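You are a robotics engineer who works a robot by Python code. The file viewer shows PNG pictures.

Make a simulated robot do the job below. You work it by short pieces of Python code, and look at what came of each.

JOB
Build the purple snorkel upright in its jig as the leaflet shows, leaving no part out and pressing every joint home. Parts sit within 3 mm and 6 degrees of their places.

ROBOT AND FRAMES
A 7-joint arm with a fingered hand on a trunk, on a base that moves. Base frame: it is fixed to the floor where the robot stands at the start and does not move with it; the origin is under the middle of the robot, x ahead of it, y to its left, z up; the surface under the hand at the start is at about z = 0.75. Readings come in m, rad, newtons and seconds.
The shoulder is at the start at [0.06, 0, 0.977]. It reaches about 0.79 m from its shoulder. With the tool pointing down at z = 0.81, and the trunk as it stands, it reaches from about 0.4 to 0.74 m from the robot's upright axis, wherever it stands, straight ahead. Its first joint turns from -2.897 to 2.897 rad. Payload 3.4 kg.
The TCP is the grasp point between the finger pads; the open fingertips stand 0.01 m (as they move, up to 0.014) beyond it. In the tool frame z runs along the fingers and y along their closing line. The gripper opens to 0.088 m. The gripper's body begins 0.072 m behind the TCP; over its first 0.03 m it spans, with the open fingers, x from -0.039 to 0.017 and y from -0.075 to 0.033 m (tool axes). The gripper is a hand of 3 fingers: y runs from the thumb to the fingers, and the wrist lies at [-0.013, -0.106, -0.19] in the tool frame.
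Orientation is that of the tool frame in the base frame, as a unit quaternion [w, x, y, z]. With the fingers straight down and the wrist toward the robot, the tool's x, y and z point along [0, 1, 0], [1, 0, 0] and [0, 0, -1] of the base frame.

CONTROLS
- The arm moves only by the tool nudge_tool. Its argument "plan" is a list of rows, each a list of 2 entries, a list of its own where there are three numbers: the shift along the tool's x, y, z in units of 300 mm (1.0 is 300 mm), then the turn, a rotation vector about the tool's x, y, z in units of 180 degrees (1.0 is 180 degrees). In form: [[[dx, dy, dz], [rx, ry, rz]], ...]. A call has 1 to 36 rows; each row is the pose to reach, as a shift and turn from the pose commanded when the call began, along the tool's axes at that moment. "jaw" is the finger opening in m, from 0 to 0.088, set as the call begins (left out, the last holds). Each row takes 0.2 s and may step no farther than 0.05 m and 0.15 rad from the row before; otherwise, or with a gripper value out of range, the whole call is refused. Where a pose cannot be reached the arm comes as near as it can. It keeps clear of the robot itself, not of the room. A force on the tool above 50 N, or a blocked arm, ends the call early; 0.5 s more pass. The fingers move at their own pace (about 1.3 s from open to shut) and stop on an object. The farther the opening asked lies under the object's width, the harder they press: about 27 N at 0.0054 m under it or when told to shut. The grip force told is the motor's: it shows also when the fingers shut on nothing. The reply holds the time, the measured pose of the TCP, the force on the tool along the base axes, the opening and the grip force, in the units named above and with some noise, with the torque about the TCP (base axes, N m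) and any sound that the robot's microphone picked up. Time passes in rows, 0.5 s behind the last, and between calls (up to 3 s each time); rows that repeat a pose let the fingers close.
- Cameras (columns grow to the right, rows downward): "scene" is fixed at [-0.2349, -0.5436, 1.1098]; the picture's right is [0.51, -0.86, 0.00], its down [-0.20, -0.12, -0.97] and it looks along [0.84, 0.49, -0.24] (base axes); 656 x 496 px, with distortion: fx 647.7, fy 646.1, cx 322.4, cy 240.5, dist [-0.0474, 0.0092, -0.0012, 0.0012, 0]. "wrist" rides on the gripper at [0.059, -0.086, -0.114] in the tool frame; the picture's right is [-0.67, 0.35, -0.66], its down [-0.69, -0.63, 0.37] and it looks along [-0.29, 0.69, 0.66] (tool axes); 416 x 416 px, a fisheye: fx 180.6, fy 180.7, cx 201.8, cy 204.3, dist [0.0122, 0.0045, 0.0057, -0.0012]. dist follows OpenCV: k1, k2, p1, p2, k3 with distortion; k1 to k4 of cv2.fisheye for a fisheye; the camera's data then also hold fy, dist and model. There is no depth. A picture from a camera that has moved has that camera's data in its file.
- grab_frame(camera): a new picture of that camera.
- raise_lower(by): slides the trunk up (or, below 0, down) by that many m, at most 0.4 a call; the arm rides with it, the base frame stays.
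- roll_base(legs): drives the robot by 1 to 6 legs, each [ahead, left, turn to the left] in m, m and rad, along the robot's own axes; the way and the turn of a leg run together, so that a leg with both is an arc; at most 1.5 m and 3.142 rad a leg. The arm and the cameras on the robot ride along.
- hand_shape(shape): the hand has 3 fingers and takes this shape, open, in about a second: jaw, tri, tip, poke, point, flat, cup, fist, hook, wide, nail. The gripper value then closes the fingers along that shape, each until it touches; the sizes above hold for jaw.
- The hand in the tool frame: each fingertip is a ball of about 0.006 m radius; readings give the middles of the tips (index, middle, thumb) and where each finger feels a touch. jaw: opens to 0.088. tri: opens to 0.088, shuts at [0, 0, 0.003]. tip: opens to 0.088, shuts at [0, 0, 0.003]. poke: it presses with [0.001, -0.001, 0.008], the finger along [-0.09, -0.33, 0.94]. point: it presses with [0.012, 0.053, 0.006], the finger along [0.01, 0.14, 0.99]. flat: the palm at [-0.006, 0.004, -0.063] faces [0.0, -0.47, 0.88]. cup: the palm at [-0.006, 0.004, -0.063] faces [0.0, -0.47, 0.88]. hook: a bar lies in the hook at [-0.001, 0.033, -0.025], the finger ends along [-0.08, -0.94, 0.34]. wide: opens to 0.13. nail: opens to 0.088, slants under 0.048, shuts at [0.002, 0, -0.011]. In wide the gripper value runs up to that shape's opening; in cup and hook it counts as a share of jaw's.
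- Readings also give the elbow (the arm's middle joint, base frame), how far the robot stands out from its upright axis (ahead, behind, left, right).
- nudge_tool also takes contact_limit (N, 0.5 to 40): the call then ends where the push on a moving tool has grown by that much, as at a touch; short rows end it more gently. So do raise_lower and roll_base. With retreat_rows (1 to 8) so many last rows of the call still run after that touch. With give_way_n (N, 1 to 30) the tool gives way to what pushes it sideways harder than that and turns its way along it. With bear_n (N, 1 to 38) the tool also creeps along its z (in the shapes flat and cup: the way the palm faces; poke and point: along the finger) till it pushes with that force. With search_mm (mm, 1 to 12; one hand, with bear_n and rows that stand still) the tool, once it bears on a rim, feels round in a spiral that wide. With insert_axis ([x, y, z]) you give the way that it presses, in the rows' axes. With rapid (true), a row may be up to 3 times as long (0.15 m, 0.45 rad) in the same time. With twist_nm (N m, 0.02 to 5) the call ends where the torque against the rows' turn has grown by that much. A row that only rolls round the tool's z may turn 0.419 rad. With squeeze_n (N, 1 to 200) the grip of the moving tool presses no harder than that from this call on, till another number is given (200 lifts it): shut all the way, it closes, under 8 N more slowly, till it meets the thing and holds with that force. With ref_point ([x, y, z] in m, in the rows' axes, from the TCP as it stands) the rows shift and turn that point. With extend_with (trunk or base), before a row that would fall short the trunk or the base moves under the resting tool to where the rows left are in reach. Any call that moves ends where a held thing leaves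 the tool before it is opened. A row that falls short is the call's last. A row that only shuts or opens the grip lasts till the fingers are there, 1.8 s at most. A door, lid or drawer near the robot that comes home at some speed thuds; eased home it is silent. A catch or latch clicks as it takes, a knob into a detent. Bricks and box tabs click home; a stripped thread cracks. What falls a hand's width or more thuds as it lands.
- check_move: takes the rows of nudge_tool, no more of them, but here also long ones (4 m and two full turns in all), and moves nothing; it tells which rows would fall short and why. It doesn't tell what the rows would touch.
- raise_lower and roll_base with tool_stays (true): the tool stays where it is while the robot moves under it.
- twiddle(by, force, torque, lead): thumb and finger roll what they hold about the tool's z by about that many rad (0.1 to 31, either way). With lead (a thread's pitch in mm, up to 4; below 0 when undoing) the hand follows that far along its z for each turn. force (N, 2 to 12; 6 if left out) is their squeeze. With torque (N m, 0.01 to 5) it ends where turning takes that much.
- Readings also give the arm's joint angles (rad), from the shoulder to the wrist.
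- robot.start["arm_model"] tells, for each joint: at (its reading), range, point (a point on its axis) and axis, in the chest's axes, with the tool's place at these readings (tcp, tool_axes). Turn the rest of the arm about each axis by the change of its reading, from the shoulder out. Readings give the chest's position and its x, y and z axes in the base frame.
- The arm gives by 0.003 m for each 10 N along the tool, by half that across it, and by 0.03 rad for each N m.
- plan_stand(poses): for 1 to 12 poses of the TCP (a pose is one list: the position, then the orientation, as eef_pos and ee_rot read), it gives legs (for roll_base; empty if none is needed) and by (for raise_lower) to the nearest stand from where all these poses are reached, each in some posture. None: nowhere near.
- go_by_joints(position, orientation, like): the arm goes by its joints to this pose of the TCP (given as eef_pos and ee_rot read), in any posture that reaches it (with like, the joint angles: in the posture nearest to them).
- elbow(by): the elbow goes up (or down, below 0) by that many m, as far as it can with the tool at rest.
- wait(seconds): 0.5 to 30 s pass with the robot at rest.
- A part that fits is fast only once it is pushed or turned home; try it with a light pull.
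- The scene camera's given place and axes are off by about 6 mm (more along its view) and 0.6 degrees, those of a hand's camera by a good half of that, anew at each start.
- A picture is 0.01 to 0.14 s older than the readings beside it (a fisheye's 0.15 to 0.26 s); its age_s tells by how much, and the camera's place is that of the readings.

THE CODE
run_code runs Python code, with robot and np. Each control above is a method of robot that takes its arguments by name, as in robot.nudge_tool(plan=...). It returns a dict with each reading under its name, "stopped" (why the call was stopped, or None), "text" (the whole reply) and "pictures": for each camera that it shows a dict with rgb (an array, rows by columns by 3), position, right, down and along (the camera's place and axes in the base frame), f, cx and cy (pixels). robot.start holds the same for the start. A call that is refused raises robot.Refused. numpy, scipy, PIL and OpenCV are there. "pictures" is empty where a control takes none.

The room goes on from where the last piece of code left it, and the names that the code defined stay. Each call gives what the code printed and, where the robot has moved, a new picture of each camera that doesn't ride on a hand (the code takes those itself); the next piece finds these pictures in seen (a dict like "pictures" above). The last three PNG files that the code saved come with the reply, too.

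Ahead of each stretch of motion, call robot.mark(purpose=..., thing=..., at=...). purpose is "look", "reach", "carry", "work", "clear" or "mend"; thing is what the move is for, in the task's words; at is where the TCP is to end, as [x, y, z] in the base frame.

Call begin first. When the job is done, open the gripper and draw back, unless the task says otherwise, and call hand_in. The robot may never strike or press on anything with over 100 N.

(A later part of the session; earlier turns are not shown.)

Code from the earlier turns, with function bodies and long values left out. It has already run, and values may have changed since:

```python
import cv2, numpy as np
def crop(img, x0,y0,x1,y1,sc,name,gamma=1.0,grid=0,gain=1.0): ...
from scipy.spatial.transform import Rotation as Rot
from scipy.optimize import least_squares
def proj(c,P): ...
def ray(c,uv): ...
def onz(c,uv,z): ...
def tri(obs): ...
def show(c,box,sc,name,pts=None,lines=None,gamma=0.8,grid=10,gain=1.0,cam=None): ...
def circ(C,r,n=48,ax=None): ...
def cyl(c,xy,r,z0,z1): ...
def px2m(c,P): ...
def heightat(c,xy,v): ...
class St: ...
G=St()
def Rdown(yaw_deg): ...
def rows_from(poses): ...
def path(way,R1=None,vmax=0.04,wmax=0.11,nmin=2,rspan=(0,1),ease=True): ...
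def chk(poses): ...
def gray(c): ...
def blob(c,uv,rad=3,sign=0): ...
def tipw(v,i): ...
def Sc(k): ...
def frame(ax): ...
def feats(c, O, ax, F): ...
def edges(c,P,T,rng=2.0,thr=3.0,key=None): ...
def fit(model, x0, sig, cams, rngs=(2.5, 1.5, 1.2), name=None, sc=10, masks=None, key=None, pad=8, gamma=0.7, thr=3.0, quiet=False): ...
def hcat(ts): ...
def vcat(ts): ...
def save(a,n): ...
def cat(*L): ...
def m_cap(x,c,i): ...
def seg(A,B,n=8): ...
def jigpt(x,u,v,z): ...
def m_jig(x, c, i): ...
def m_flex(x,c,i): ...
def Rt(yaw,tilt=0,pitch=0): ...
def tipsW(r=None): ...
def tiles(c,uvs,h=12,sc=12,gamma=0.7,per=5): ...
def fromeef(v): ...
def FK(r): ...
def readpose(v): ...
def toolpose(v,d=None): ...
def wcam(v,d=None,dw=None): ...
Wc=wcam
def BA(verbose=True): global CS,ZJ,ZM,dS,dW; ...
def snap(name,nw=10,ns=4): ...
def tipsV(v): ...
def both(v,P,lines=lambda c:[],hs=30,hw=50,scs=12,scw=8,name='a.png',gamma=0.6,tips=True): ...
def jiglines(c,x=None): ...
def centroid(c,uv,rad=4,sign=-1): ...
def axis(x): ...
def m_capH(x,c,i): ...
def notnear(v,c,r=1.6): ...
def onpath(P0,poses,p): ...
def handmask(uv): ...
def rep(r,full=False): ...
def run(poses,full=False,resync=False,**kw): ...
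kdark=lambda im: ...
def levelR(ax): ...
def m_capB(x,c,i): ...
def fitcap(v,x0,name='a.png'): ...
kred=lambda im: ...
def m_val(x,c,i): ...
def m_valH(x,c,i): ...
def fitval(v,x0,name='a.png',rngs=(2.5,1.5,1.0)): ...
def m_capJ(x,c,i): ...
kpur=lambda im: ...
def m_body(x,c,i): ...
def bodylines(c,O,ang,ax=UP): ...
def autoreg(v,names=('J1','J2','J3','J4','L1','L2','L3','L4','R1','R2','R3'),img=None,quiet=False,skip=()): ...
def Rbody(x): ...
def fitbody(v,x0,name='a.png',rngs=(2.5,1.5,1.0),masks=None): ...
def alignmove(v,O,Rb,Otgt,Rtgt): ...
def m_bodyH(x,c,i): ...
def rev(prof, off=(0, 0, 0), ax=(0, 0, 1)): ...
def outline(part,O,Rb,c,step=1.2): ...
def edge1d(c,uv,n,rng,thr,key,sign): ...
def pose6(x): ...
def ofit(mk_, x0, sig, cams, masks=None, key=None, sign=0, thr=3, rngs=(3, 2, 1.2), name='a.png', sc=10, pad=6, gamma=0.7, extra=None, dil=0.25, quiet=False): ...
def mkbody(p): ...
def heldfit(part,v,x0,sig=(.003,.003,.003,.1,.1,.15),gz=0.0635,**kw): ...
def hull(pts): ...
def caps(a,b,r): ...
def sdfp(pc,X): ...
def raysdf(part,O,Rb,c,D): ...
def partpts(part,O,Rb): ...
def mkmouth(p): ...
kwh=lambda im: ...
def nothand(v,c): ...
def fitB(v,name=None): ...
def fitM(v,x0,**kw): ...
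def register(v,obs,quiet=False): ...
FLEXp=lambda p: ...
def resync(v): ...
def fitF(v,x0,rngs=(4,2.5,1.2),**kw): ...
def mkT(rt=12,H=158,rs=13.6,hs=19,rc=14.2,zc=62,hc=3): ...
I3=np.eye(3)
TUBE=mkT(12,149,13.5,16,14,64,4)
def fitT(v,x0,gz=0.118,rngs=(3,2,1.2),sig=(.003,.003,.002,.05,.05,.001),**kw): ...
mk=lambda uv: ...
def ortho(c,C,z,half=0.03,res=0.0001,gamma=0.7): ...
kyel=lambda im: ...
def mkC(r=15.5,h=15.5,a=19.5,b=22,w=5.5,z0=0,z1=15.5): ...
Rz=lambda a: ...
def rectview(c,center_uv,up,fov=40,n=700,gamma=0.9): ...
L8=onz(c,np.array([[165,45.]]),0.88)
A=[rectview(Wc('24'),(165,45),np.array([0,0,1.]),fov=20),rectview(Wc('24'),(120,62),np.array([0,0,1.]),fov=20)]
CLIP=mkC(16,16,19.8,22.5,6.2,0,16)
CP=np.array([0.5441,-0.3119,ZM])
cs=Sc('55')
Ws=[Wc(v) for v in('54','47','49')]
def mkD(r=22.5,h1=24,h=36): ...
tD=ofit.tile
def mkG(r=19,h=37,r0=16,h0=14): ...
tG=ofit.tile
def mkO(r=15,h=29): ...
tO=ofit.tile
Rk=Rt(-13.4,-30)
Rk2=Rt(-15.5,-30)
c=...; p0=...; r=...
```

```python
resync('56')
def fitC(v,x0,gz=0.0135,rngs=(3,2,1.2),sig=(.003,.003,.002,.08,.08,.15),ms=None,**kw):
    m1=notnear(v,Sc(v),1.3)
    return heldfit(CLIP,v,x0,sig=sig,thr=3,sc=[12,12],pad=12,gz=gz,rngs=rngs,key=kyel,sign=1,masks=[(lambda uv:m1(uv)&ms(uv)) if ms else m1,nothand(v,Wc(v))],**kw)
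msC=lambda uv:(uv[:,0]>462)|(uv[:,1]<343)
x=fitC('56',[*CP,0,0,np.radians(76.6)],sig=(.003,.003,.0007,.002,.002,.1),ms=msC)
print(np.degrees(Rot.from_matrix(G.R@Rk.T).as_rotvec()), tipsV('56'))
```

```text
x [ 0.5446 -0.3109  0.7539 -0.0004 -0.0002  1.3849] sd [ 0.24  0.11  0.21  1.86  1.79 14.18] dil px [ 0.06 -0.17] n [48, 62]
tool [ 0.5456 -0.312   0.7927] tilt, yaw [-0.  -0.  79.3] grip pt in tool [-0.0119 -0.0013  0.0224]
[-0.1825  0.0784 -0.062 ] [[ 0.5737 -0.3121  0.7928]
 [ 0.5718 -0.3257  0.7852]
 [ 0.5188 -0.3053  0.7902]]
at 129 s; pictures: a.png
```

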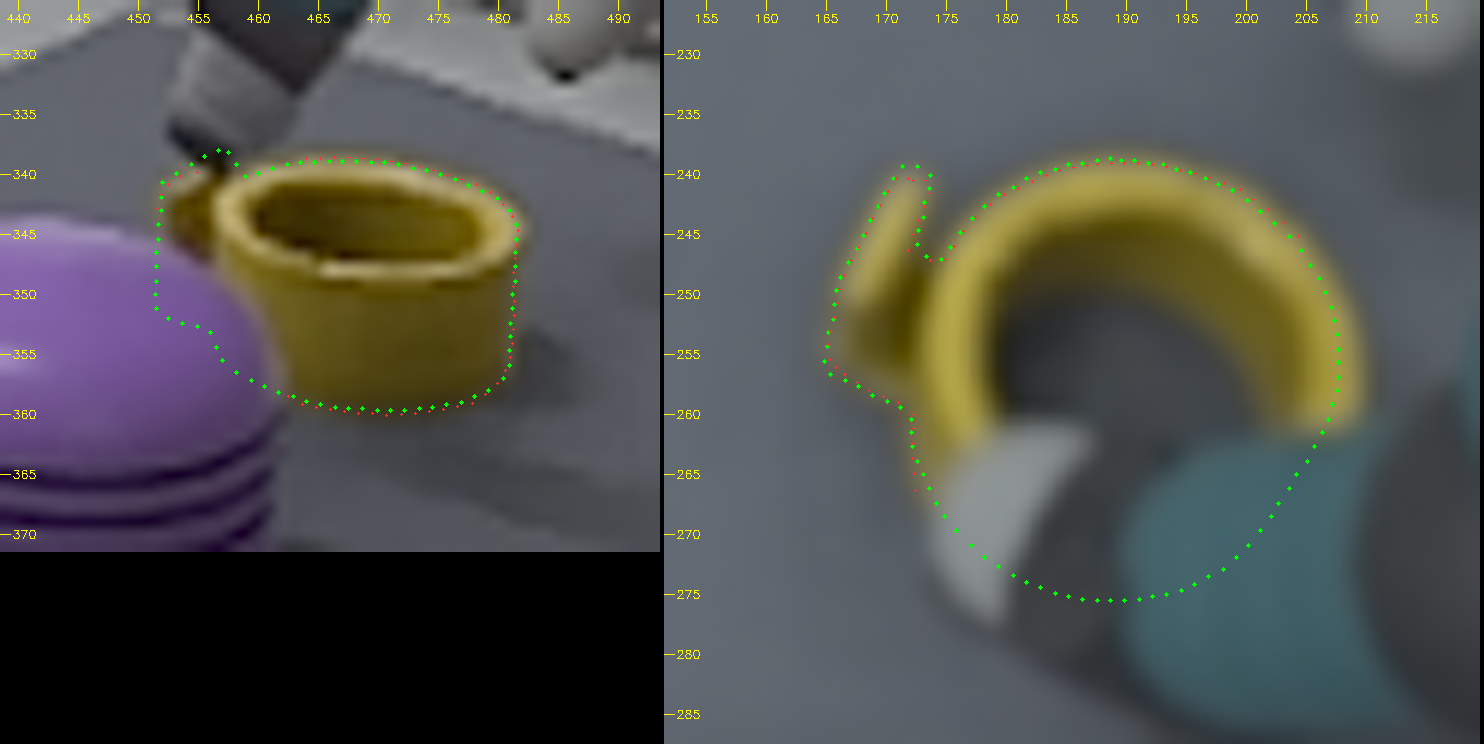

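```python
robot.mark(purpose='reach',thing='yellow clip',at=[0.5447,-0.3116,0.7682])
r=run(path([[0.5447,-0.3116,0.785],[0.5447,-0.3116,0.7682]],Rt(-13,-30),vmax=0.008),jaw=0.041,contact_limit=3)
snap('57'); x=fitC('57',[0.5444,-0.3113,ZM,0,0,np.radians(77.5)],sig=(.003,.003,.0007,.002,.002,.1),ms=msC)
p,R=toolpose('57'); H=Rt(-13,0)
print('tips rel. ring (x along hook, y closing, height)',[( (H.T@(t-x[:3]))*[1,1,-1]*1000).round(1) for t in tipsV('57')])
```

```text
t 130.8 | pos [0.5455, -0.3133, 0.7705] err mm [ 0.8 -1.7  2.3] rot err deg [ 0.31  0.36 -0.09]
   ft_force: [-0.4, 0.5, 0.2] | moment: [-0.02, 0.01, 0.0] | gripper_width: 0.0419 | grasp_force: 0.2 | fingertips: [[0.0056, 0.0269, 0.0028], [-0.0099, 0.027, 0.0033], [-0.001, -0.0276, 0.0023]] | joint angles: [0.747, 0.983, -0.159, 1.018, 1.045, 1.065, -0.913]
x [ 0.5443 -0.3119  0.7543 -0.0003 -0.0005  1.3549] sd [ 0.26  0.13  0.28  1.97  1.95 14.91] dil px [ 0.03 -0.22] n [32, 67]
tool [ 0.5452 -0.3125  0.7696] tilt, yaw [-0.  -0.  77.6] grip pt in tool [-0.0006 -0.001   0.0018]
tips rel. ring (x along hook, y closing, height) [array([ 5.9, 27.9, 15.5]), array([-7.2, 27.9,  7.3]), array([ -0.1, -26.6,  13. ])]
at 131 s; pictures: scene, a.png
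```

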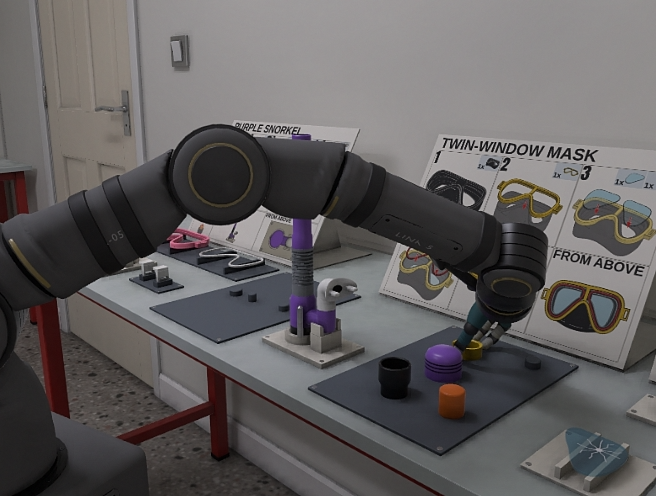

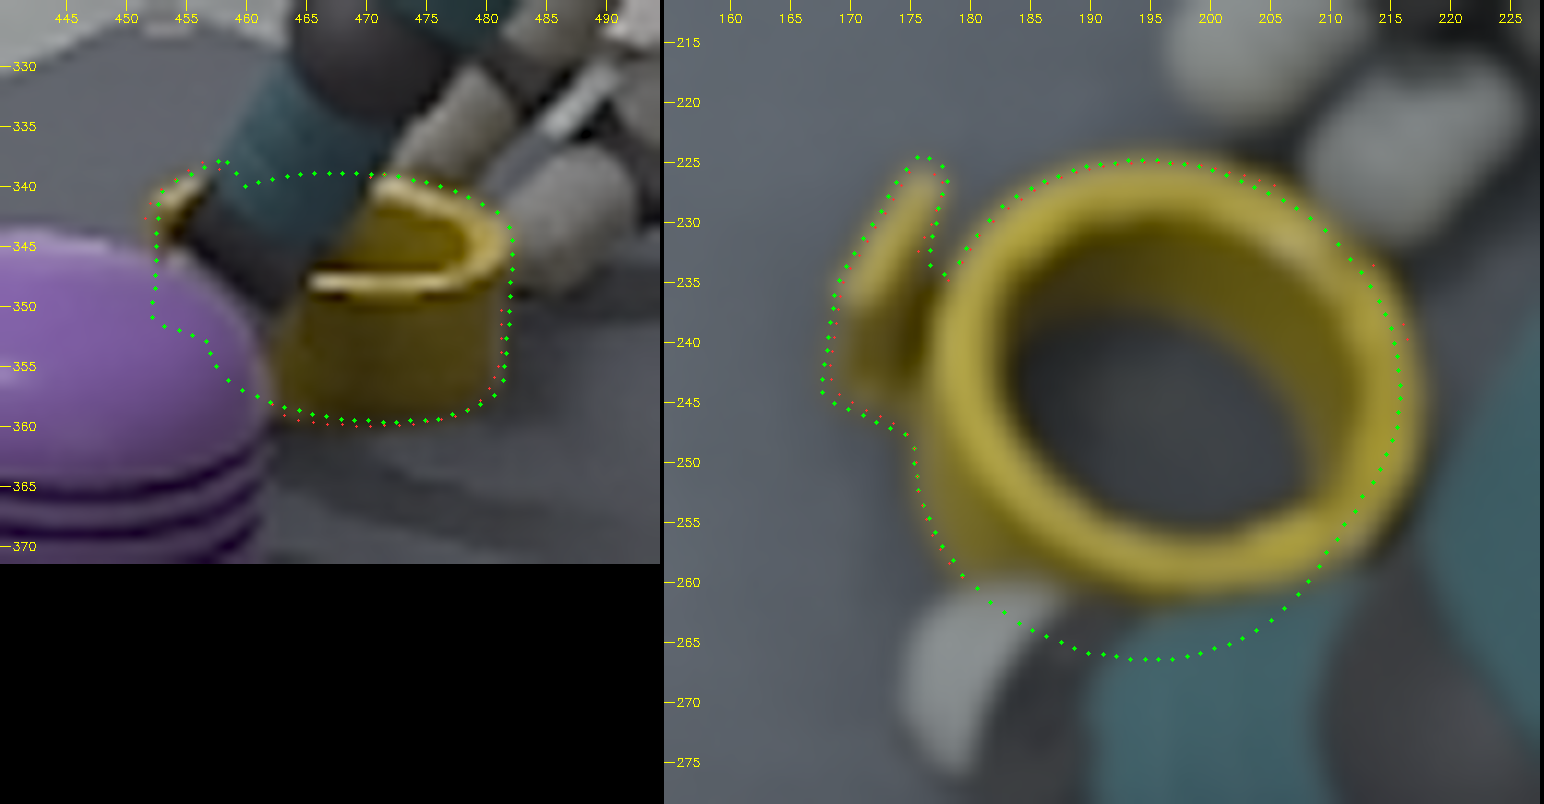

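```python
p0=G.p.copy(); p1=p0+np.array([-0.0002,0.0004,-0.0012])
r=run([(p1,G.R),(p1,G.R)],contact_limit=3)
r=run([(G.p,G.R)],jaw=0.0,squeeze_n=10)
snap('58'); x=fitC('58',[0.5444,-0.3113,ZM,0,0,np.radians(77.5)],sig=(.003,.003,.001,.05,.05,.1),ms=msC)
print('tips rel. ring (x along hook, y closing, height)',[( (H.T@(t-x[:3]))*[1,1,-1]*1000).round(1) for t in tipsV('58')])
```

```text
t 132.0 | pos [0.5444, -0.3123, 0.7691] err mm [-0.3 -0.7  0.9] rot err deg [ 0.29  0.03 -0.1 ]
   ft_force: [0.2, -1.1, 2.4] | moment: [-0.02, -0.02, 0.03] | gripper_width: 0.0413 | grasp_force: 0.0 | fingertips: [[0.0056, 0.0269, 0.0028], [-0.0087, 0.0265, 0.0032], [-0.001, -0.0276, 0.0023]] | touch: [-, [-0.0128, 0.0263, 0.0101], -] | joint angles: [0.749, 0.979, -0.155, 1.026, 1.047, 1.061, -0.922] | stopped in row 2: the force on the tool changed by as much as was asked; the commanded pose now lies on the row's line, as far along as the tool got
t 133.3 | pos [0.5441, -0.313, 0.7689] err mm [-0.6 -1.4  0.7] rot err deg [ 0.22  0.12 -0.08]
   ft_force: [0.7, -0.4, -0.1] | mean force: [0.34, -0.17, 1.76] | moment: [-0.02, -0.01, -0.01] | gripper_width: 0.0276 | grasp_force: 10.1 | fingertips: [[0.0052, 0.0177, 0.0032], [-0.0088, 0.0186, 0.0034], [0.0002, -0.0211, 0.0025]] | touch: [[0.0033, 0.0139, 0.0026], [-0.0081, 0.0139, 0.0043], [-0.0001, -0.0174, 0.0019]] | joint angles: [0.749, 0.979, -0.157, 1.025, 1.047, 1.063, -0.918]
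x [ 0.542  -0.3121  0.7544 -0.0001 -0.0088  1.3641] sd [ 0.33  0.15  0.3  25.08 14.99 16.51] dil px [-0.06 -0.36] n [29, 49]
tool [ 0.5433 -0.3127  0.7685] tilt, yaw [-0.  -0.5 78.2] grip pt in tool [-0.0002 -0.0014  0.0006]
tips rel. ring (x along hook, y closing, height) [array([ 5.8, 19.1, 13.9]), array([-6.2, 20. ,  6.7]), array([  1.1, -19.7,  12.1])]
at 133 s; pictures: scene, a.png
```

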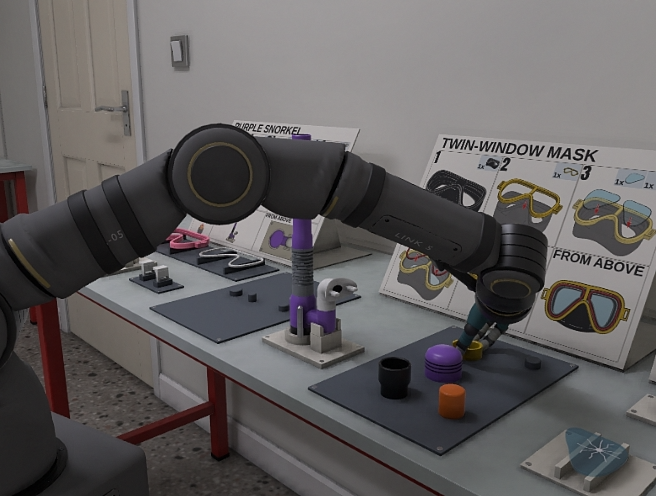

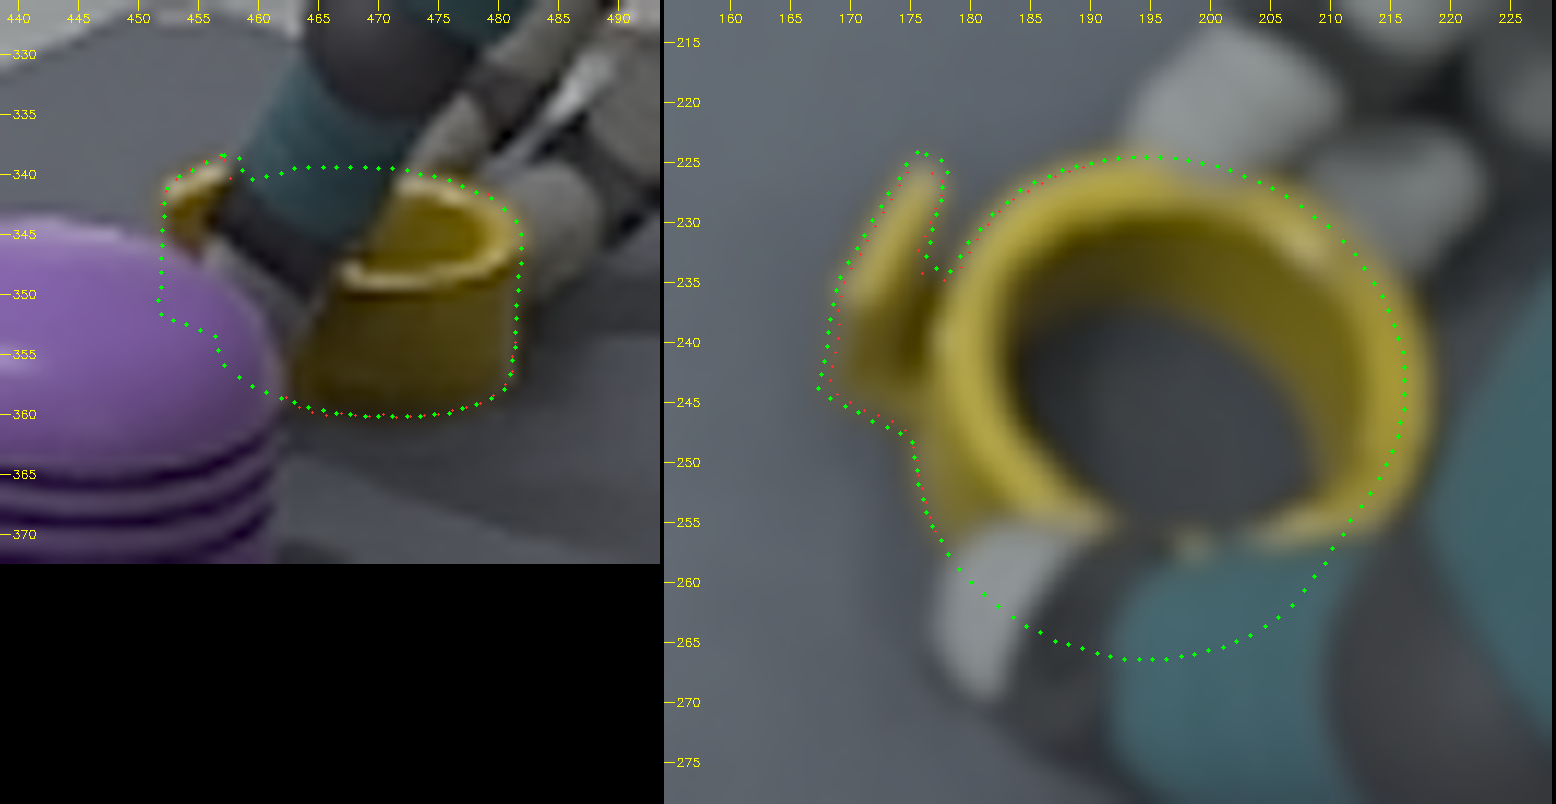

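```python
robot.mark(purpose='carry',thing='yellow clip',at=[0.4755,-0.0955,1.067])
p0=G.p.copy()
r=run(path([p0+[0,0,0.02]],vmax=0.008))
if not r['stopped'] and r.get('touch') and sum(t is not None for t in r['touch'])>=2:
    poses=path([[0.541,-0.303,0.83],[0.52,-0.25,0.96],[0.492,-0.165,1.058],[0.478,-0.11,1.072],[0.4755,-0.0955,1.067]],Rt(-16.3,-30),vmax=0.03)
    print(len(poses)); c=chk(poses)
    if 'every row is in reach' in c['text']: r=run(poses,full=True)
snap('59'); autoreg('59',skip=('L4',))
both('59',np.array([0.475,-0.0953,1.045]),lambda c:cyl(c,(0.4748,-0.0953),0.012,1.0,1.0393),hs=35,hw=55,scs=11,scw=7)
```

```text
t 134.6 | pos [0.5447, -0.3126, 0.7879] err mm [ 0.  -1.  -0.3] rot err deg [ 0.22  0.12 -0.08]
   ft_force: [0.2, -0.1, 0.2] | moment: [0.02, 0.01, 0.02] | gripper_width: 0.0261 | grasp_force: 6.8 | fingertips: [[0.0052, 0.0173, 0.0041], [-0.0088, 0.0186, 0.0034], [-0.0002, -0.0216, 0.0025]] | touch: [[0.0043, 0.0143, 0.0035], [-0.0084, 0.014, 0.0047], [-0.0009, -0.0181, 0.0021]] | joint angles: [0.744, 0.946, -0.164, 1.023, 1.031, 1.086, -0.885]
18
every row is in reach
fingertips at the last pose, as now bent (base frame): [[0.494, -0.096, 1.067], [0.492, -0.109, 1.061], [0.456, -0.09, 1.067]]
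t: 138.8
eef_pos: [0.4761, -0.0969, 1.0679]
ee_rot: [-0.158, 0.77, 0.582, 0.209]
ft_force: [-0.2, 0.1, 0.3]
moment: [-0.01, -0.03, 0.02]
gripper_width: 0.025
grasp_force: 7.3
shape: jaw
fingertips: [[0.0052, 0.0173, 0.0041], [-0.0102, 0.0184, 0.0043], [-0.0002, -0.0216, 0.0025]]
touch: [[0.0041, 0.0136, 0.0024], [-0.0097, 0.0144, 0.0036], [-0.0014, -0.0172, 0.0023]]
joint angles: [0.394, -0.035, -0.14, 1.532, 0.639, 1.129, -0.202]
elbow: [0.0806, -0.0127, 1.1694]
joints allow a turn about the tool's z of: [1.571, -1.745]
trunk travel left (down, up): [-0.38, 0.21]
robot x, y, heading: [-0.0003, 0.0029, 0.004]
stands out: [0.519, 0.245, 0.24, 0.237]
chest position: [-0.0002, 0.0007, 0.906]
chest axes: [[1.0, 0.0, 0.0005], [0.0, 1.0, -0.0003], [-0.0005, 0.0003, 1.0]]
reg 59 d mm [-0.3 -0.6  0.7] deg [-0.05  0.03 -0.04] {'J1': (-0.7, 0.3), 'J4': (0.2, -0.2), 'L1': (0.2, 0.0), 'L2': (-0.0, -0.2), 'R1': (-0.0, 0.1), 'R2': (0.1, -0.0)}
at 139 s; pictures: scene, a.png
```

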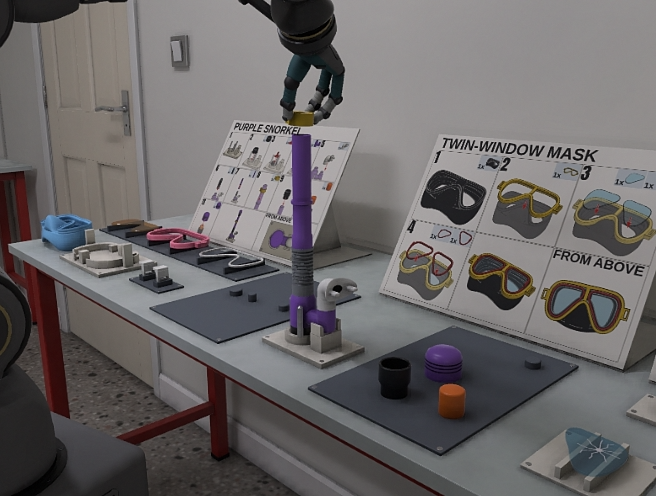

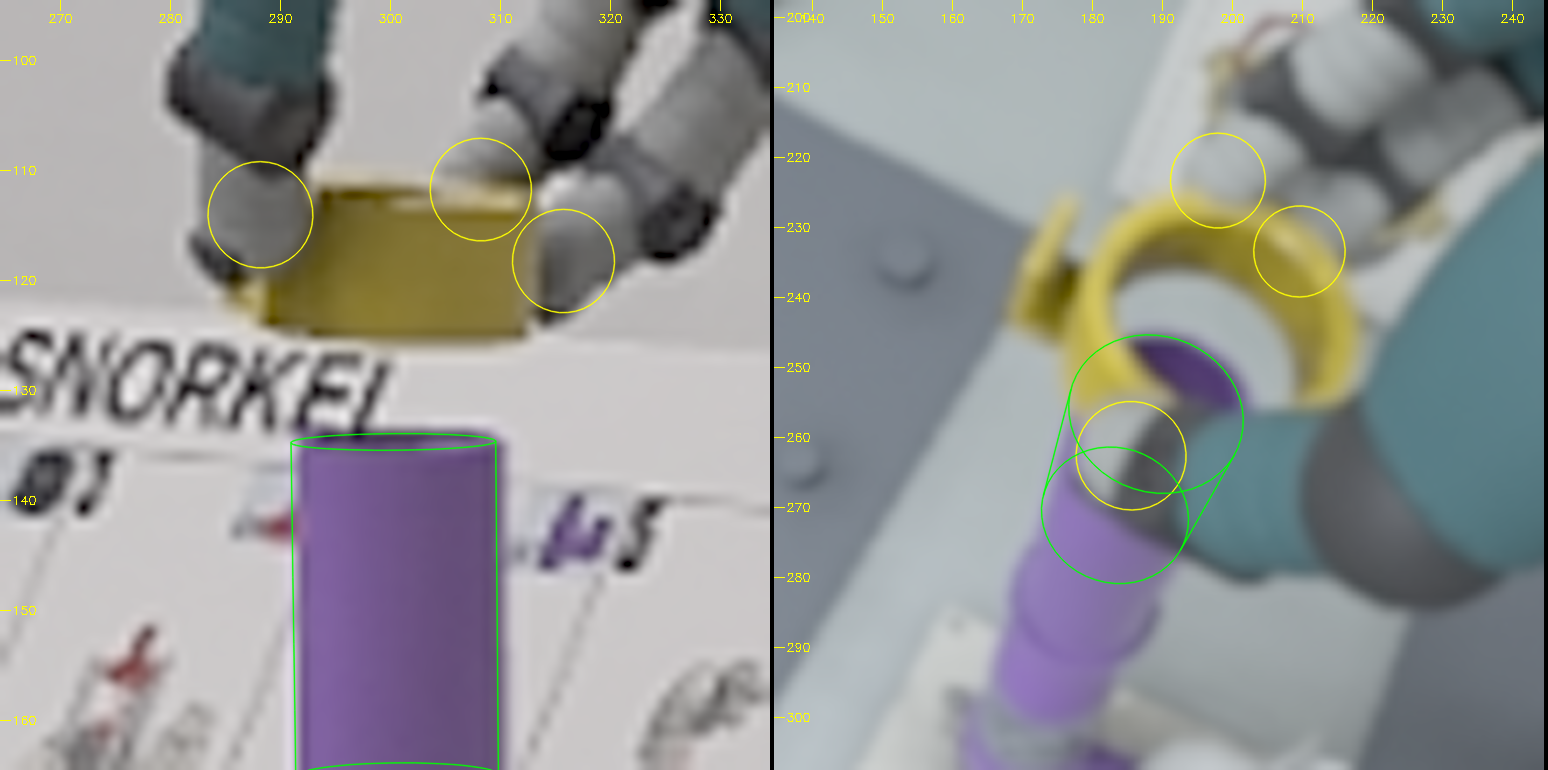

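```python
def cfit(mk_,x0,sig,cams,rngs=(2.5,1.5,1.0),thr=2,name='a.png',sc=14,pad=8,quiet=False):
    # mk_(x,i)-> list of (pts Nx3 curve, key, sign, maskfn); normals point away from the curve's centre of curvature
    x0=np.array(x0,float); sig=np.array(sig,float); y=np.zeros(len(x0))
    def UV(c,P):
        uv=proj(c,P); t=np.gradient(uv,axis=0); t/=np.linalg.norm(t,axis=1)[:,None]+1e-12; n=np.c_[t[:,1],-t[:,0]]
        return uv,n
    for rg in rngs:
        E=[]
        for i,c in enumerate(cams):
            for j,(P,key,sg,mk2,ctr) in enumerate(mk_(x0+y*sig,i)):
                uv,n=UV(c,P); n=n*np.sign(((uv-proj(c,ctr)[0])*n).sum(1))[:,None]
                e,w=edge1d(c,uv,n,rg,thr,key,sg); w=w*(mk2(uv) if mk2 else 1); E.append((i,j,e,n,w,mk2(uv) if mk2 else np.ones(len(uv),bool)))
        def f(y):
            M=[mk_(x0+y*sig,i) for i in range(len(cams))]
            return np.concatenate([y]+[(w*((proj(cams[i],M[i][j][0])-e)*n).sum(1)/0.4)[w>0] for i,j,e,n,w,_ in E])
        s=least_squares(f,y,loss='cauchy',f_scale=1.2); y=s.x
    x=x0+y*sig; sd=np.sqrt(np.diag(np.linalg.inv(s.jac.T@s.jac+1e-9*np.eye(len(y)))))*sig
    if not quiet: print('x',x,'sd',(sd*1000).round(2),'n',[(i,int((w>0).sum())) for i,j,e,n,w,_ in E])
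    T=[]
    for i,c in enumerate(cams):
        M=mk_(x,i); U=[proj(c,m[0]) for m in M]; A=np.vstack(U); lo=np.maximum(np.floor(A.min(0)-pad).astype(int),0); hi=np.ceil(A.max(0)+pad).astype(int)
        a=crop(c['rgb'],lo[0],lo[1],hi[0],hi[1],sc,None,0.7,5); F=lambda q:tuple(np.round((q-lo+.5)*sc-.5).astype(int).tolist())
        for ii,j,e,n,w,vis in E:
            if ii!=i: continue
            for q in U[j][vis]: cv2.circle(a,F(q),2,(0,255,0),-1)
            for q in e[w>0]: cv2.circle(a,F(q),1,(255,50,50),-1)
        T.append(a)
    cfit.tile=hcat(T)
    if name: save(cfit.tile,name)
    return x
def arc(c,C,ax,r,a0,a1,n=30):
    # angles measured from the direction away from the camera
    ax=np.asarray(ax,float); d=C-c['position']; d=d-ax*(d@ax); d/=np.linalg.norm(d); s=np.cross(ax,d); t=np.radians(np.linspace(a0,a1,n))
    return C+r*(np.outer(np.cos(t),d)+np.outer(np.sin(t),s))
def side(c,O,ax,r,z0,z1,s,n=14):
    d=O-c['position']; d=d-ax*(d@ax); D=np.linalg.norm(d); d/=D; q=O+r*(s*np.cross(ax,d)*np.sqrt(1-(r/D)**2)-d*r/D)
    return q+np.outer(np.linspace(z0,z1,n),ax)
def clipcurves(v):
    cams=[Sc(v),Wc(v)]; ms=[notnear(v,cams[0],1.15),notnear(v,cams[1],1.15)]
    def mk_(x,i):
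        c=cams[i]; O=x[:3]; ax=axis(x); ri=x[5]; ro=x[6]; T=O+0.016*ax; m=ms[i]
        if i==0: return [(arc(c,O,ax,ro-0.0003,105,255),kyel,1,m,T),(arc(c,T,ax,ro-0.0003,-70,70),kyel,1,m,O),(side(c,O,ax,ro,0.001,0.015,1),kyel,1,m,O),(side(c,O,ax,ro,0.001,0.015,-1),kyel,1,m,O)]
        mm=lambda uv:m(uv)&(uv[:,1]<253.5)
        return [(arc(c,T-0.0004*ax,ax,ro,-115,75,50),kyel,1,mm,T),(arc(c,O,ax,ri,-62,62),kyel,-1,mm,O),(arc(c,T,ax,ri,-150,150,50),lambda im:im.mean(2),-1,mm,T)]
    return mk_,cams
mk_,cams=clipcurves('59')
xc=cfit(mk_,[0.4745,-0.0965,1.0535,0,0,0.0125,0.016],[.003,.003,.002,.06,.06,.0005,.0003],cams,name=None); t1=cfit.tile
x2=fitC('59',[0.4745,-0.0965,1.0535,0,0,np.radians(75)],name=None); t2=ofit.tile
save(vcat([t1,t2]),'a.png')
```

```text
x [ 0.4754 -0.0974  1.053  -0.0679 -0.0446  0.0135  0.0166] sd [ 0.16  0.1   0.13 11.11  8.38  0.15  0.1 ] n [(0, 28), (0, 10), (0, 0), (0, 0), (1, 22), (1, 28), (1, 26)]
x [ 0.4754 -0.0964  1.0526 -0.0248 -0.0468  1.3314] sd [ 0.26  0.16  0.16 19.71 12.11 14.78] dil px [ 0.05 -0.4 ] n [34, 50]
tool [ 0.4756 -0.0972  1.0686] tilt, yaw [-1.4 -2.7 76.3] grip pt in tool [-0.0012 -0.0005  0.0022]
at 139 s; pictures: a.png
```

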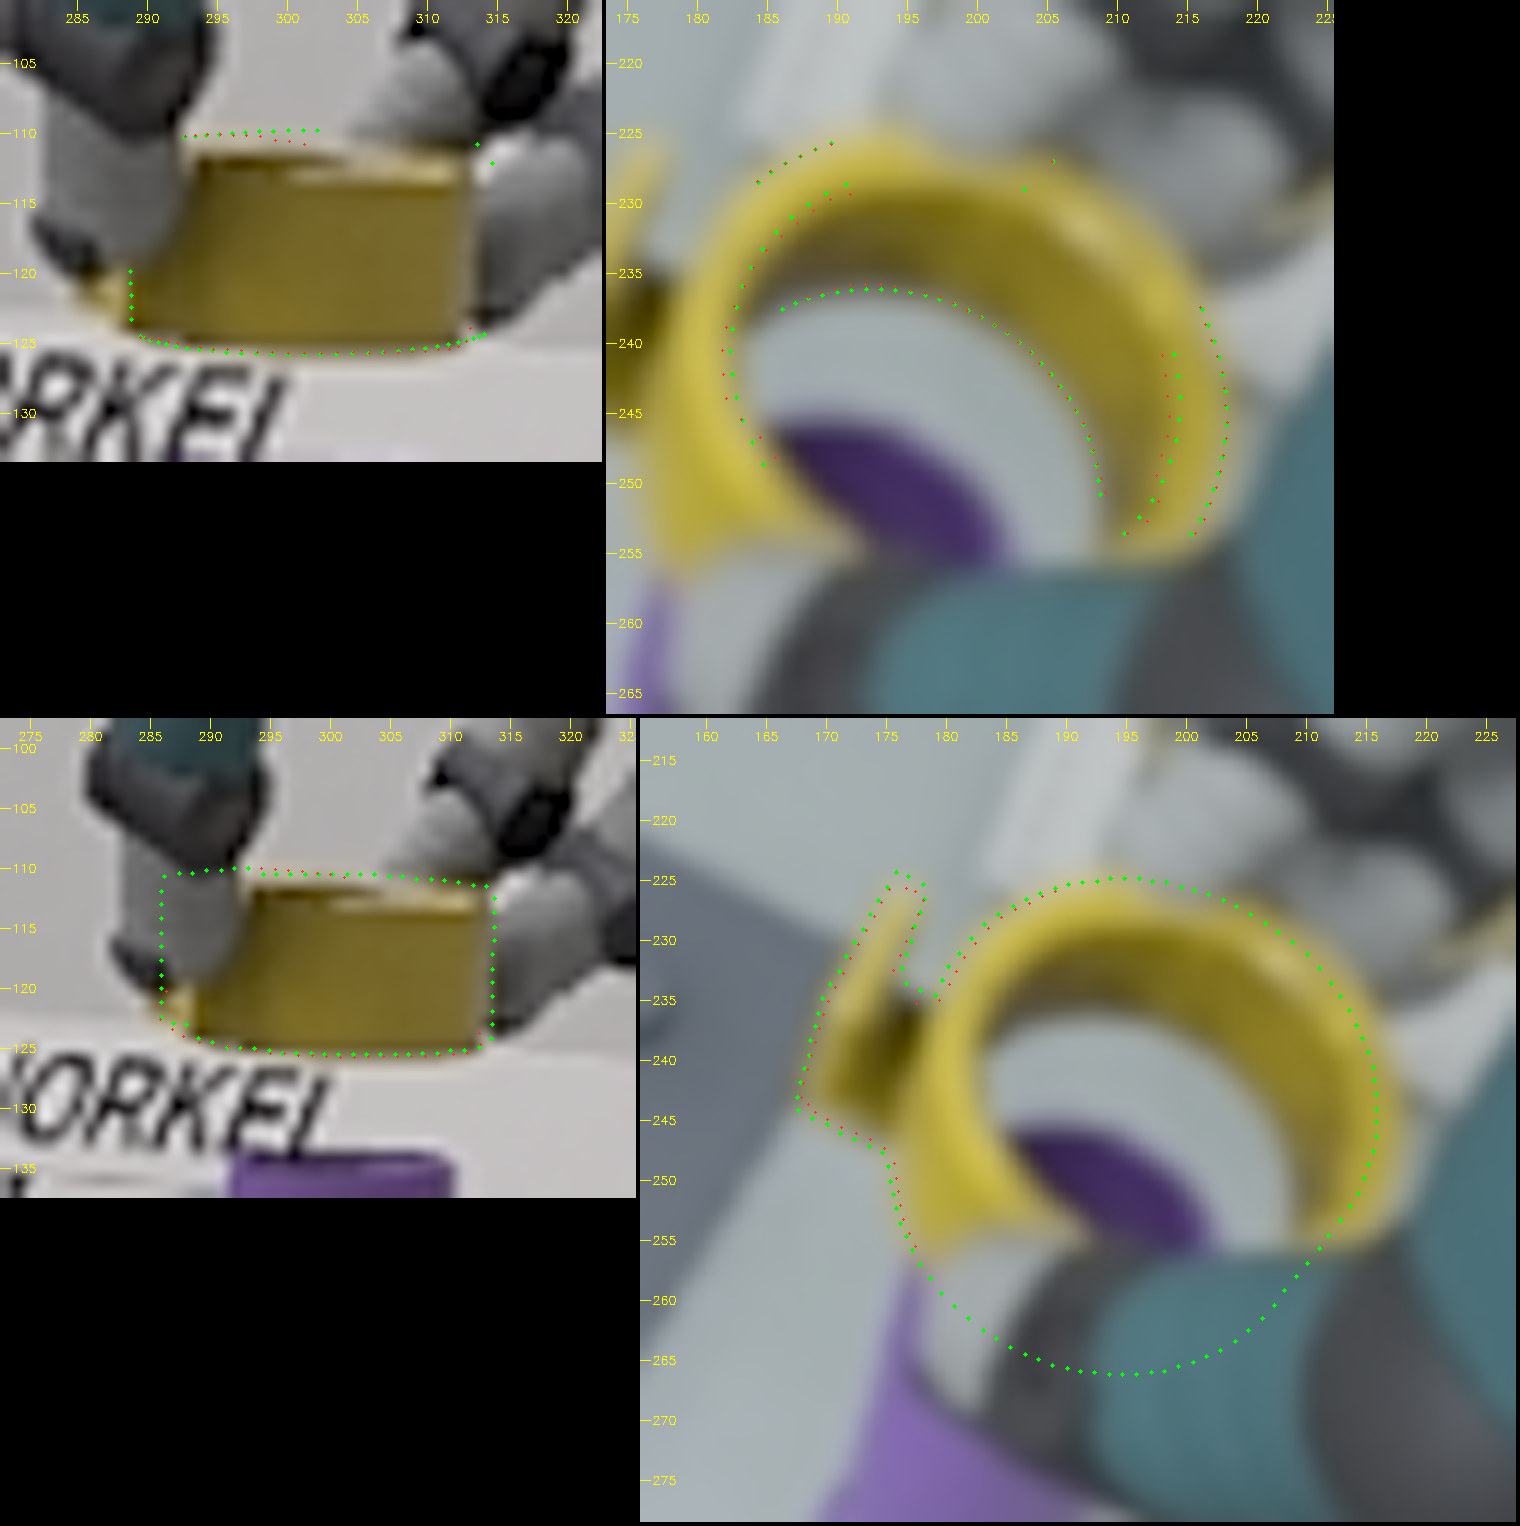

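```python
def clipcurves(v,dims=None,usescene=True):
    cams=[Sc(v),Wc(v)]; ms=[notnear(v,cams[0],1.1),notnear(v,cams[1],1.0)]
    lum=lambda im:im.mean(2)
    def mk_(x,i):
        c=cams[i]; O=x[:3]; ax=axis(x); rit,rib,ro,h=(x[5:9] if dims is None else dims); T=O+h*ax; m=ms[i]
        if i==0:
            if not usescene: return [(arc(c,O,ax,0.0158,125,185),kyel,1,m,T)]
            return [(arc(c,O,ax,0.0158,110,250),lum,-1,m,T),(arc(c,T-0.0007*ax,ax,0.016,140,235),lum,-1,m,O)]
        mm=lambda uv:m(uv)&(uv[:,1]<253.5)
        return [(arc(c,T-0.0004*ax,ax,ro,-115,75,50),kyel,1,mm,T),(arc(c,O,ax,rib,-62,62),kyel,-1,mm,O),(arc(c,T,ax,rit,-150,150,50),lum,-1,mm,T),(side(c,O,ax,ro,0.001,0.015,1),kyel,1,lambda uv:mm(uv)&(uv[:,1]>248),O)]
    return mk_,cams
T=[]
for v,xy in(('57',(0.5443,-0.3119)),('58',(0.542,-0.3121))):
    mk_,cams=clipcurves(v,usescene=False)
    xk=cfit(mk_,[*xy,ZM,0,0,0.013,0.013,0.0163,0.016],[.002,.002,.0005,1e-4,1e-4,.001,.001,.0005,.0003],cams,name=None); T.append(cfit.tile)
dimsC=xk[5:9]
mk_,cams=clipcurves('59',dimsC)
xc=cfit(mk_,[0.4754,-0.097,1.053,-0.04,-0.04],[.003,.003,.002,.06,.06],cams,name=None); T.append(cfit.tile); print(np.degrees(xc[3:5]))
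save(vcat(T),'a.png')
def tubetop(v,x0=(0.4752,-0.0957,0.8903,0,0),name='b.png',ymin=134):
    cs,cw=Sc(v),Wc(v); nn=notnear(v,cw,1.3)
    return ofit(lambda x:(TUBE,*pose6(np.r_[x,0])),x0,(.0006,.0006,.0005,.01,.01),[cs,cw],masks=[lambda uv:(uv[:,1]<245)&(uv[:,1]>ymin-3),nn],key=kpur,sign=1,thr=3,rngs=(2,1.2),sc=[7,12],name=name)
xt=tubetop('59'); print('tube top',xt[:3]+0.149*axis(xt))
```

```text
x [ 0.5437 -0.3125  0.7539 -0.      0.      0.0128  0.0139  0.0172  0.0158] sd [0.44 0.11 0.27 0.1  0.1  0.1  0.27 0.13 0.49] n [(0, 22), (1, 42), (1, 28), (1, 42), (1, 0)]
x [ 0.5421 -0.313   0.7544 -0.      0.      0.013   0.0134  0.0173  0.0145] sd [0.57 0.13 0.3  0.1  0.1  0.13 0.35 0.17 0.7 ] n [(0, 22), (1, 27), (1, 28), (1, 32), (1, 0)]
x [ 0.4761 -0.0975  1.0525 -0.0507 -0.048 ] sd [ 0.16  0.12  0.19 10.94  9.6 ] n [(0, 30), (0, 4), (1, 25), (1, 28), (1, 24), (1, 0)]
[-2.9074 -2.7517]
x [ 0.4751 -0.0956  0.89    0.0001 -0.0022] sd [0.21 0.14 0.23 2.6  1.65] dil px [0.16 0.08] n [196, 79]
tube top [ 0.4751 -0.0959  1.039 ]
at 139 s; pictures: b.png
```

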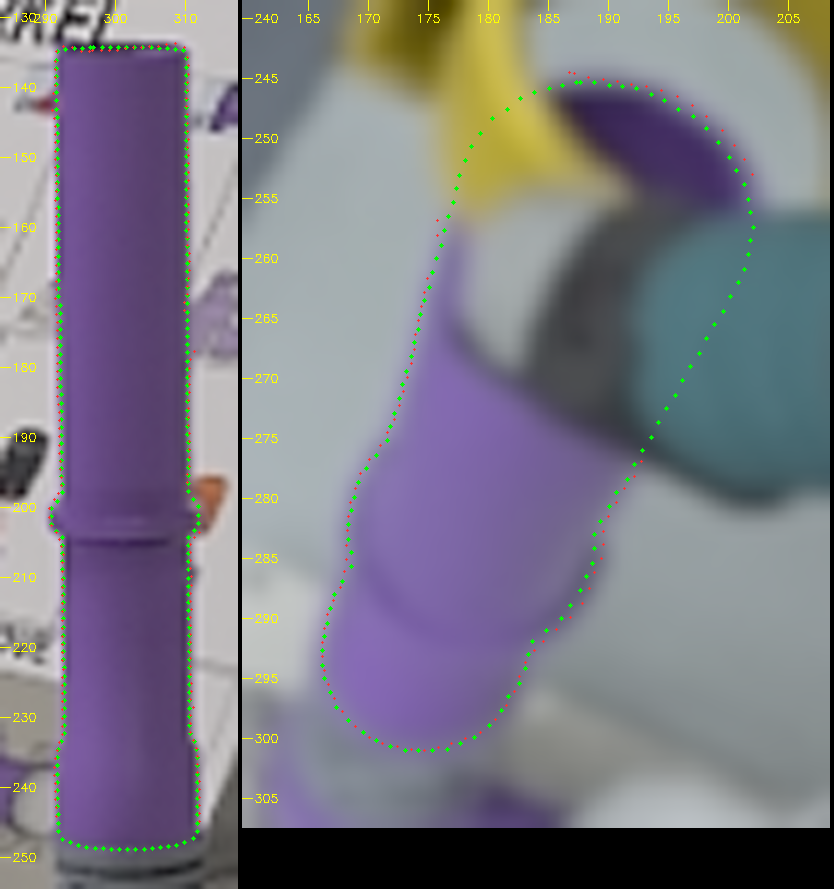

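```python
O=np.array([0.4757,-0.0971,1.0527]); Rb=pose6([0,0,0,np.radians(-2.6),np.radians(-2.5),np.radians(75.3)])[1]
p,R=alignmove('59',O,Rb,np.array([0.4751,-0.0959,1.0415]),Rz(np.radians(74.7)))
print(p-G.p)
r=run(path([p],R,vmax=0.005),contact_limit=3)
snap('60'); autoreg('60',skip=('L4',))
mk_,cams=clipcurves('60',dimsC)
xc=cfit(mk_,[0.4751,-0.0959,1.0415,0,0],[.003,.003,.002,.06,.06],cams,name=None); print(np.degrees(xc[3:5])); t1=cfit.tile
x2=fitC('60',[0.4751,-0.0959,1.0415,0,0,np.radians(75)],name=None); t2=ofit.tile
xt=tubetop('60',name=None); print('tube top',xt[:3]+0.149*axis(xt))
save(vcat([t1,t2]),'a.png')
```

```text
[ 0.0001  0.0019 -0.0112]
t 140.0 | pos [0.4759, -0.0964, 1.0577] err mm [ 0.3 -2.8  1.9] rot err deg [0.16 0.02 0.23]
   ft_force: [-0.3, 0.4, -0.1] | moment: [0.01, -0.02, 0.01] | gripper_width: 0.025 | grasp_force: 7.0 | fingertips: [[0.0052, 0.0173, 0.0041], [-0.0102, 0.0184, 0.0043], [-0.0002, -0.0216, 0.0025]] | touch: [[0.0037, 0.0145, 0.0033], [-0.0086, 0.0135, 0.0045], [-0.001, -0.0176, 0.0025]] | joint angles: [0.379, -0.031, -0.119, 1.532, 0.553, 1.117, -0.152]
reg 60 d mm [0.5 0.8 0.2] deg [ 0.08 -0.04 -0.12] {'J2': (0.0, 0.2), 'J4': (-0.1, -0.1), 'L1': (0.1, -0.1), 'L2': (0.0, -0.2), 'R1': (-0.1, 0.1)}
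x [ 0.4755 -0.0961  1.0408 -0.0094 -0.041 ] sd [ 0.18  0.14  0.25 12.93 10.15] n [(0, 16), (0, 0), (1, 22), (1, 28), (1, 26), (1, 0)]
[-0.5383 -2.3504]
x [ 0.4745 -0.0952  1.0422  0.0021 -0.0163  1.3473] sd [ 0.24  0.15  0.13 16.8  10.69 16.56] dil px [-0.04 -0.3 ] n [34, 52]
tool [ 0.4755 -0.0953  1.0575] tilt, yaw [ 0.1 -0.9 77.2] grip pt in tool [-0.0012 -0.0008  0.0015]
x [ 0.4749 -0.0958  0.8901 -0.0072 -0.0062] sd [0.2  0.13 0.2  2.42 1.54] dil px [0.16 0.07] n [194, 69]
tube top [ 0.4738 -0.0967  1.0391]
at 140 s; pictures: scene, a.png
```

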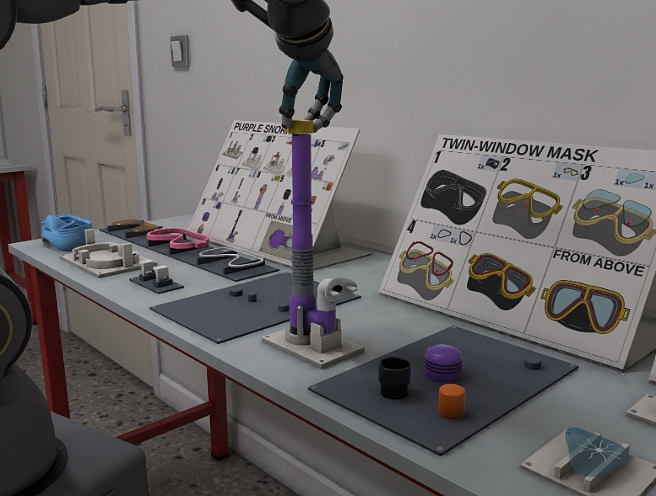

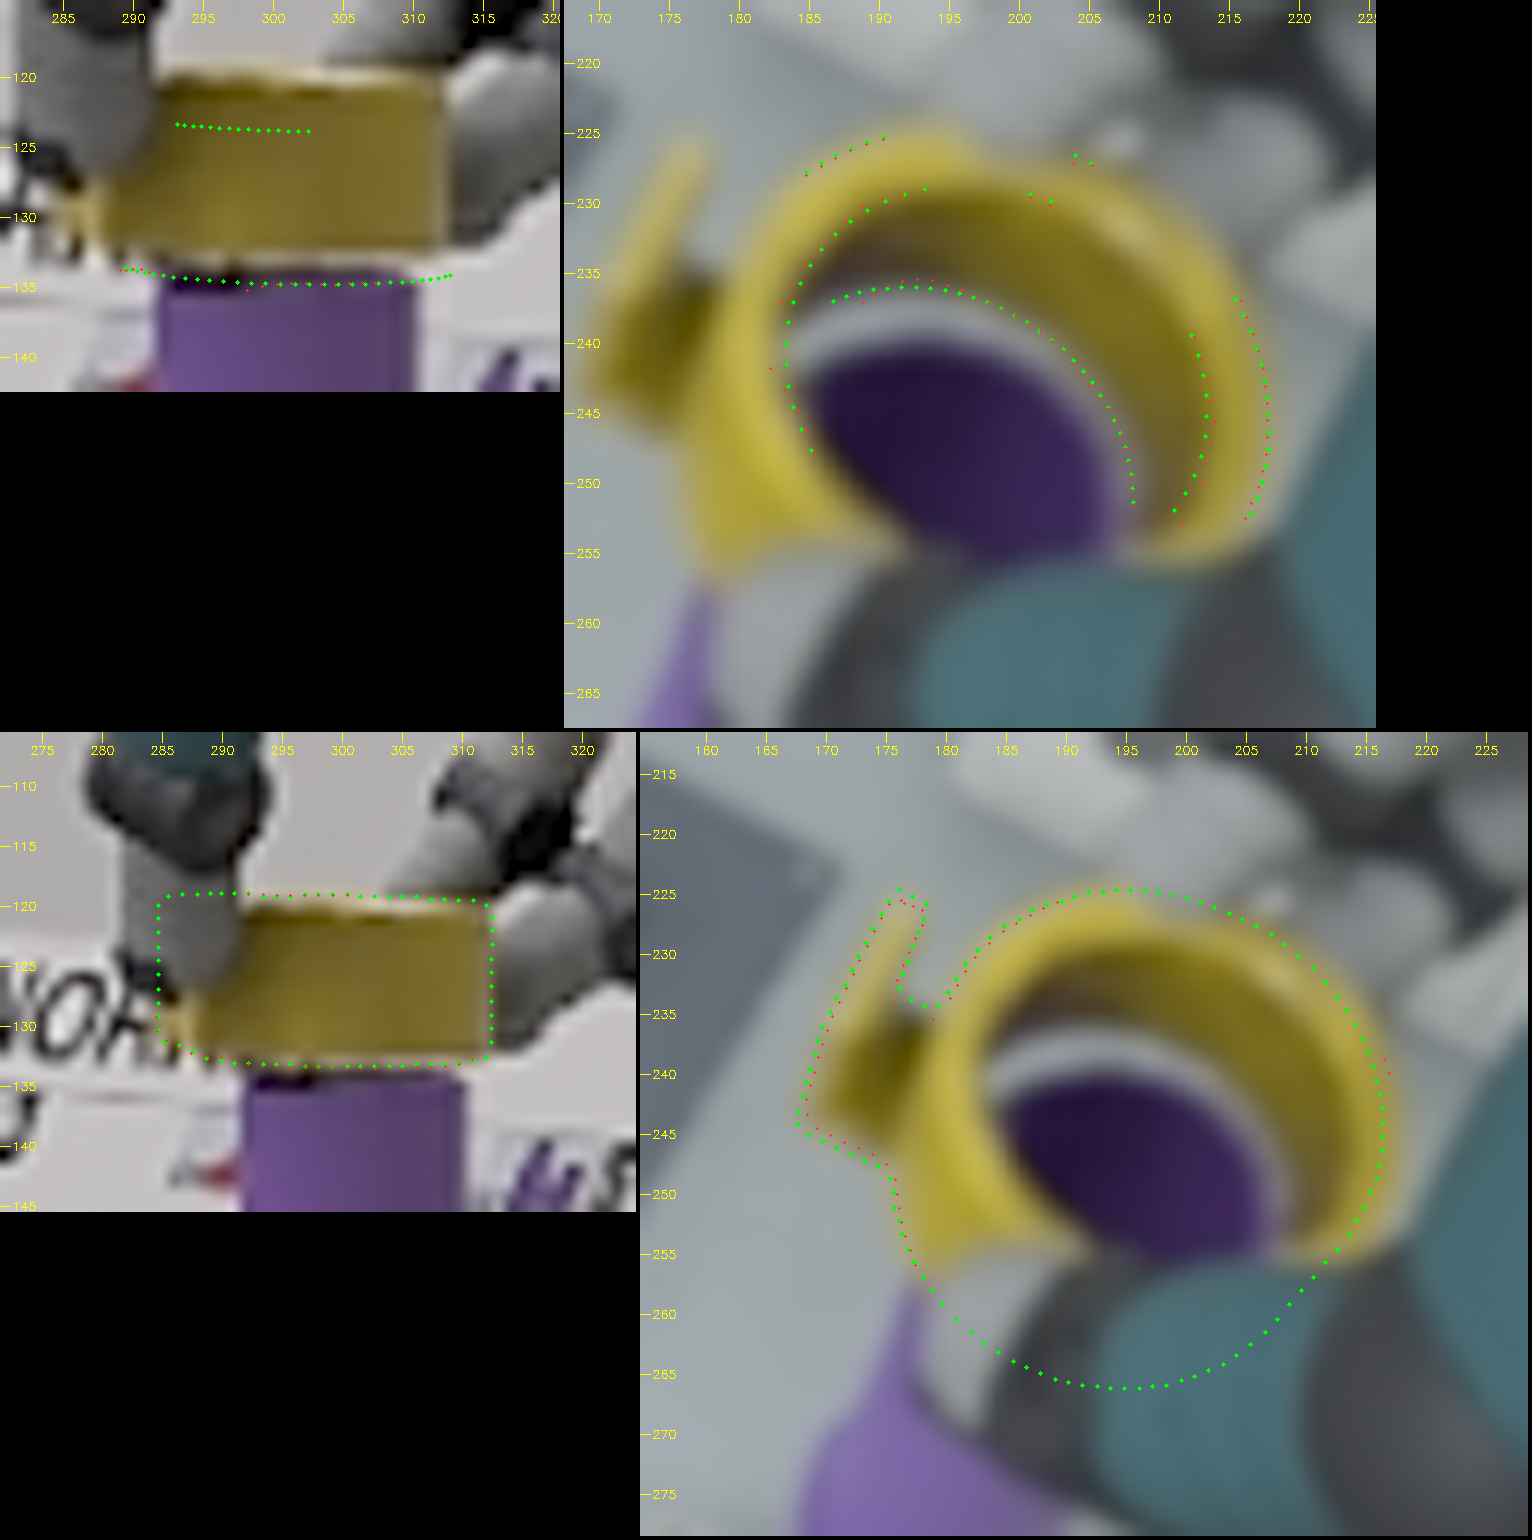

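```python
robot.mark(purpose='carry',thing='yellow clip',at=[0.4755,-0.096,0.969])
p0=G.p.copy(); d=np.array([-0.0001,-0.0007,0])
poses=[(p0+d+[0,0,-z],G.R) for z in (0.001,0.0025,0.004,0.006,0.008,0.011,0.014,0.018,0.022)]
r=run(poses,contact_limit=4)
snap('61'); autoreg('61',skip=('L4',))
z=1.0422+G.p[2]-p0[2]
x2=fitC('61',[0.4751,-0.0959,z,0,0,np.radians(76)])
```

```text
t 142.5 | pos [0.4763, -0.096, 1.0355] err mm [ 0.8 -1.7  1.7] rot err deg [0.16 0.02 0.23]
   ft_force: [0.6, -0.6, 0.4] | moment: [0.0, -0.01, 0.04] | gripper_width: 0.025 | grasp_force: 6.8 | fingertips: [[0.0052, 0.0173, 0.0041], [-0.0102, 0.0184, 0.0043], [-0.0002, -0.0216, 0.0025]] | touch: [[0.0043, 0.014, 0.0027], [-0.0086, 0.0143, 0.0036], [-0.0002, -0.0167, 0.002]] | joint angles: [0.377, -0.045, -0.12, 1.62, 0.571, 1.054, -0.195]
reg 61 d mm [-0.1  1.   0.8] deg [ 0.08  0.02 -0.04] {'J1': (-0.7, -0.1), 'J2': (0.1, 0.3), 'J4': (-0.1, 0.0), 'L1': (0.1, -0.0), 'L2': (-0.0, -0.1), 'R1': (0.2, 0.0)}
x [ 0.475  -0.0951  1.0195  0.0536 -0.011   1.3259] sd [ 0.29  0.14  0.15 20.9  10.75 15.71] dil px [-0.25 -0.42] n [32, 50]
tool [ 0.4758 -0.0951  1.0359] tilt, yaw [ 3.1 -0.6 76. ] grip pt in tool [-0.0014  0.0001  0.0025]
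at 143 s; pictures: scene, a.png
```

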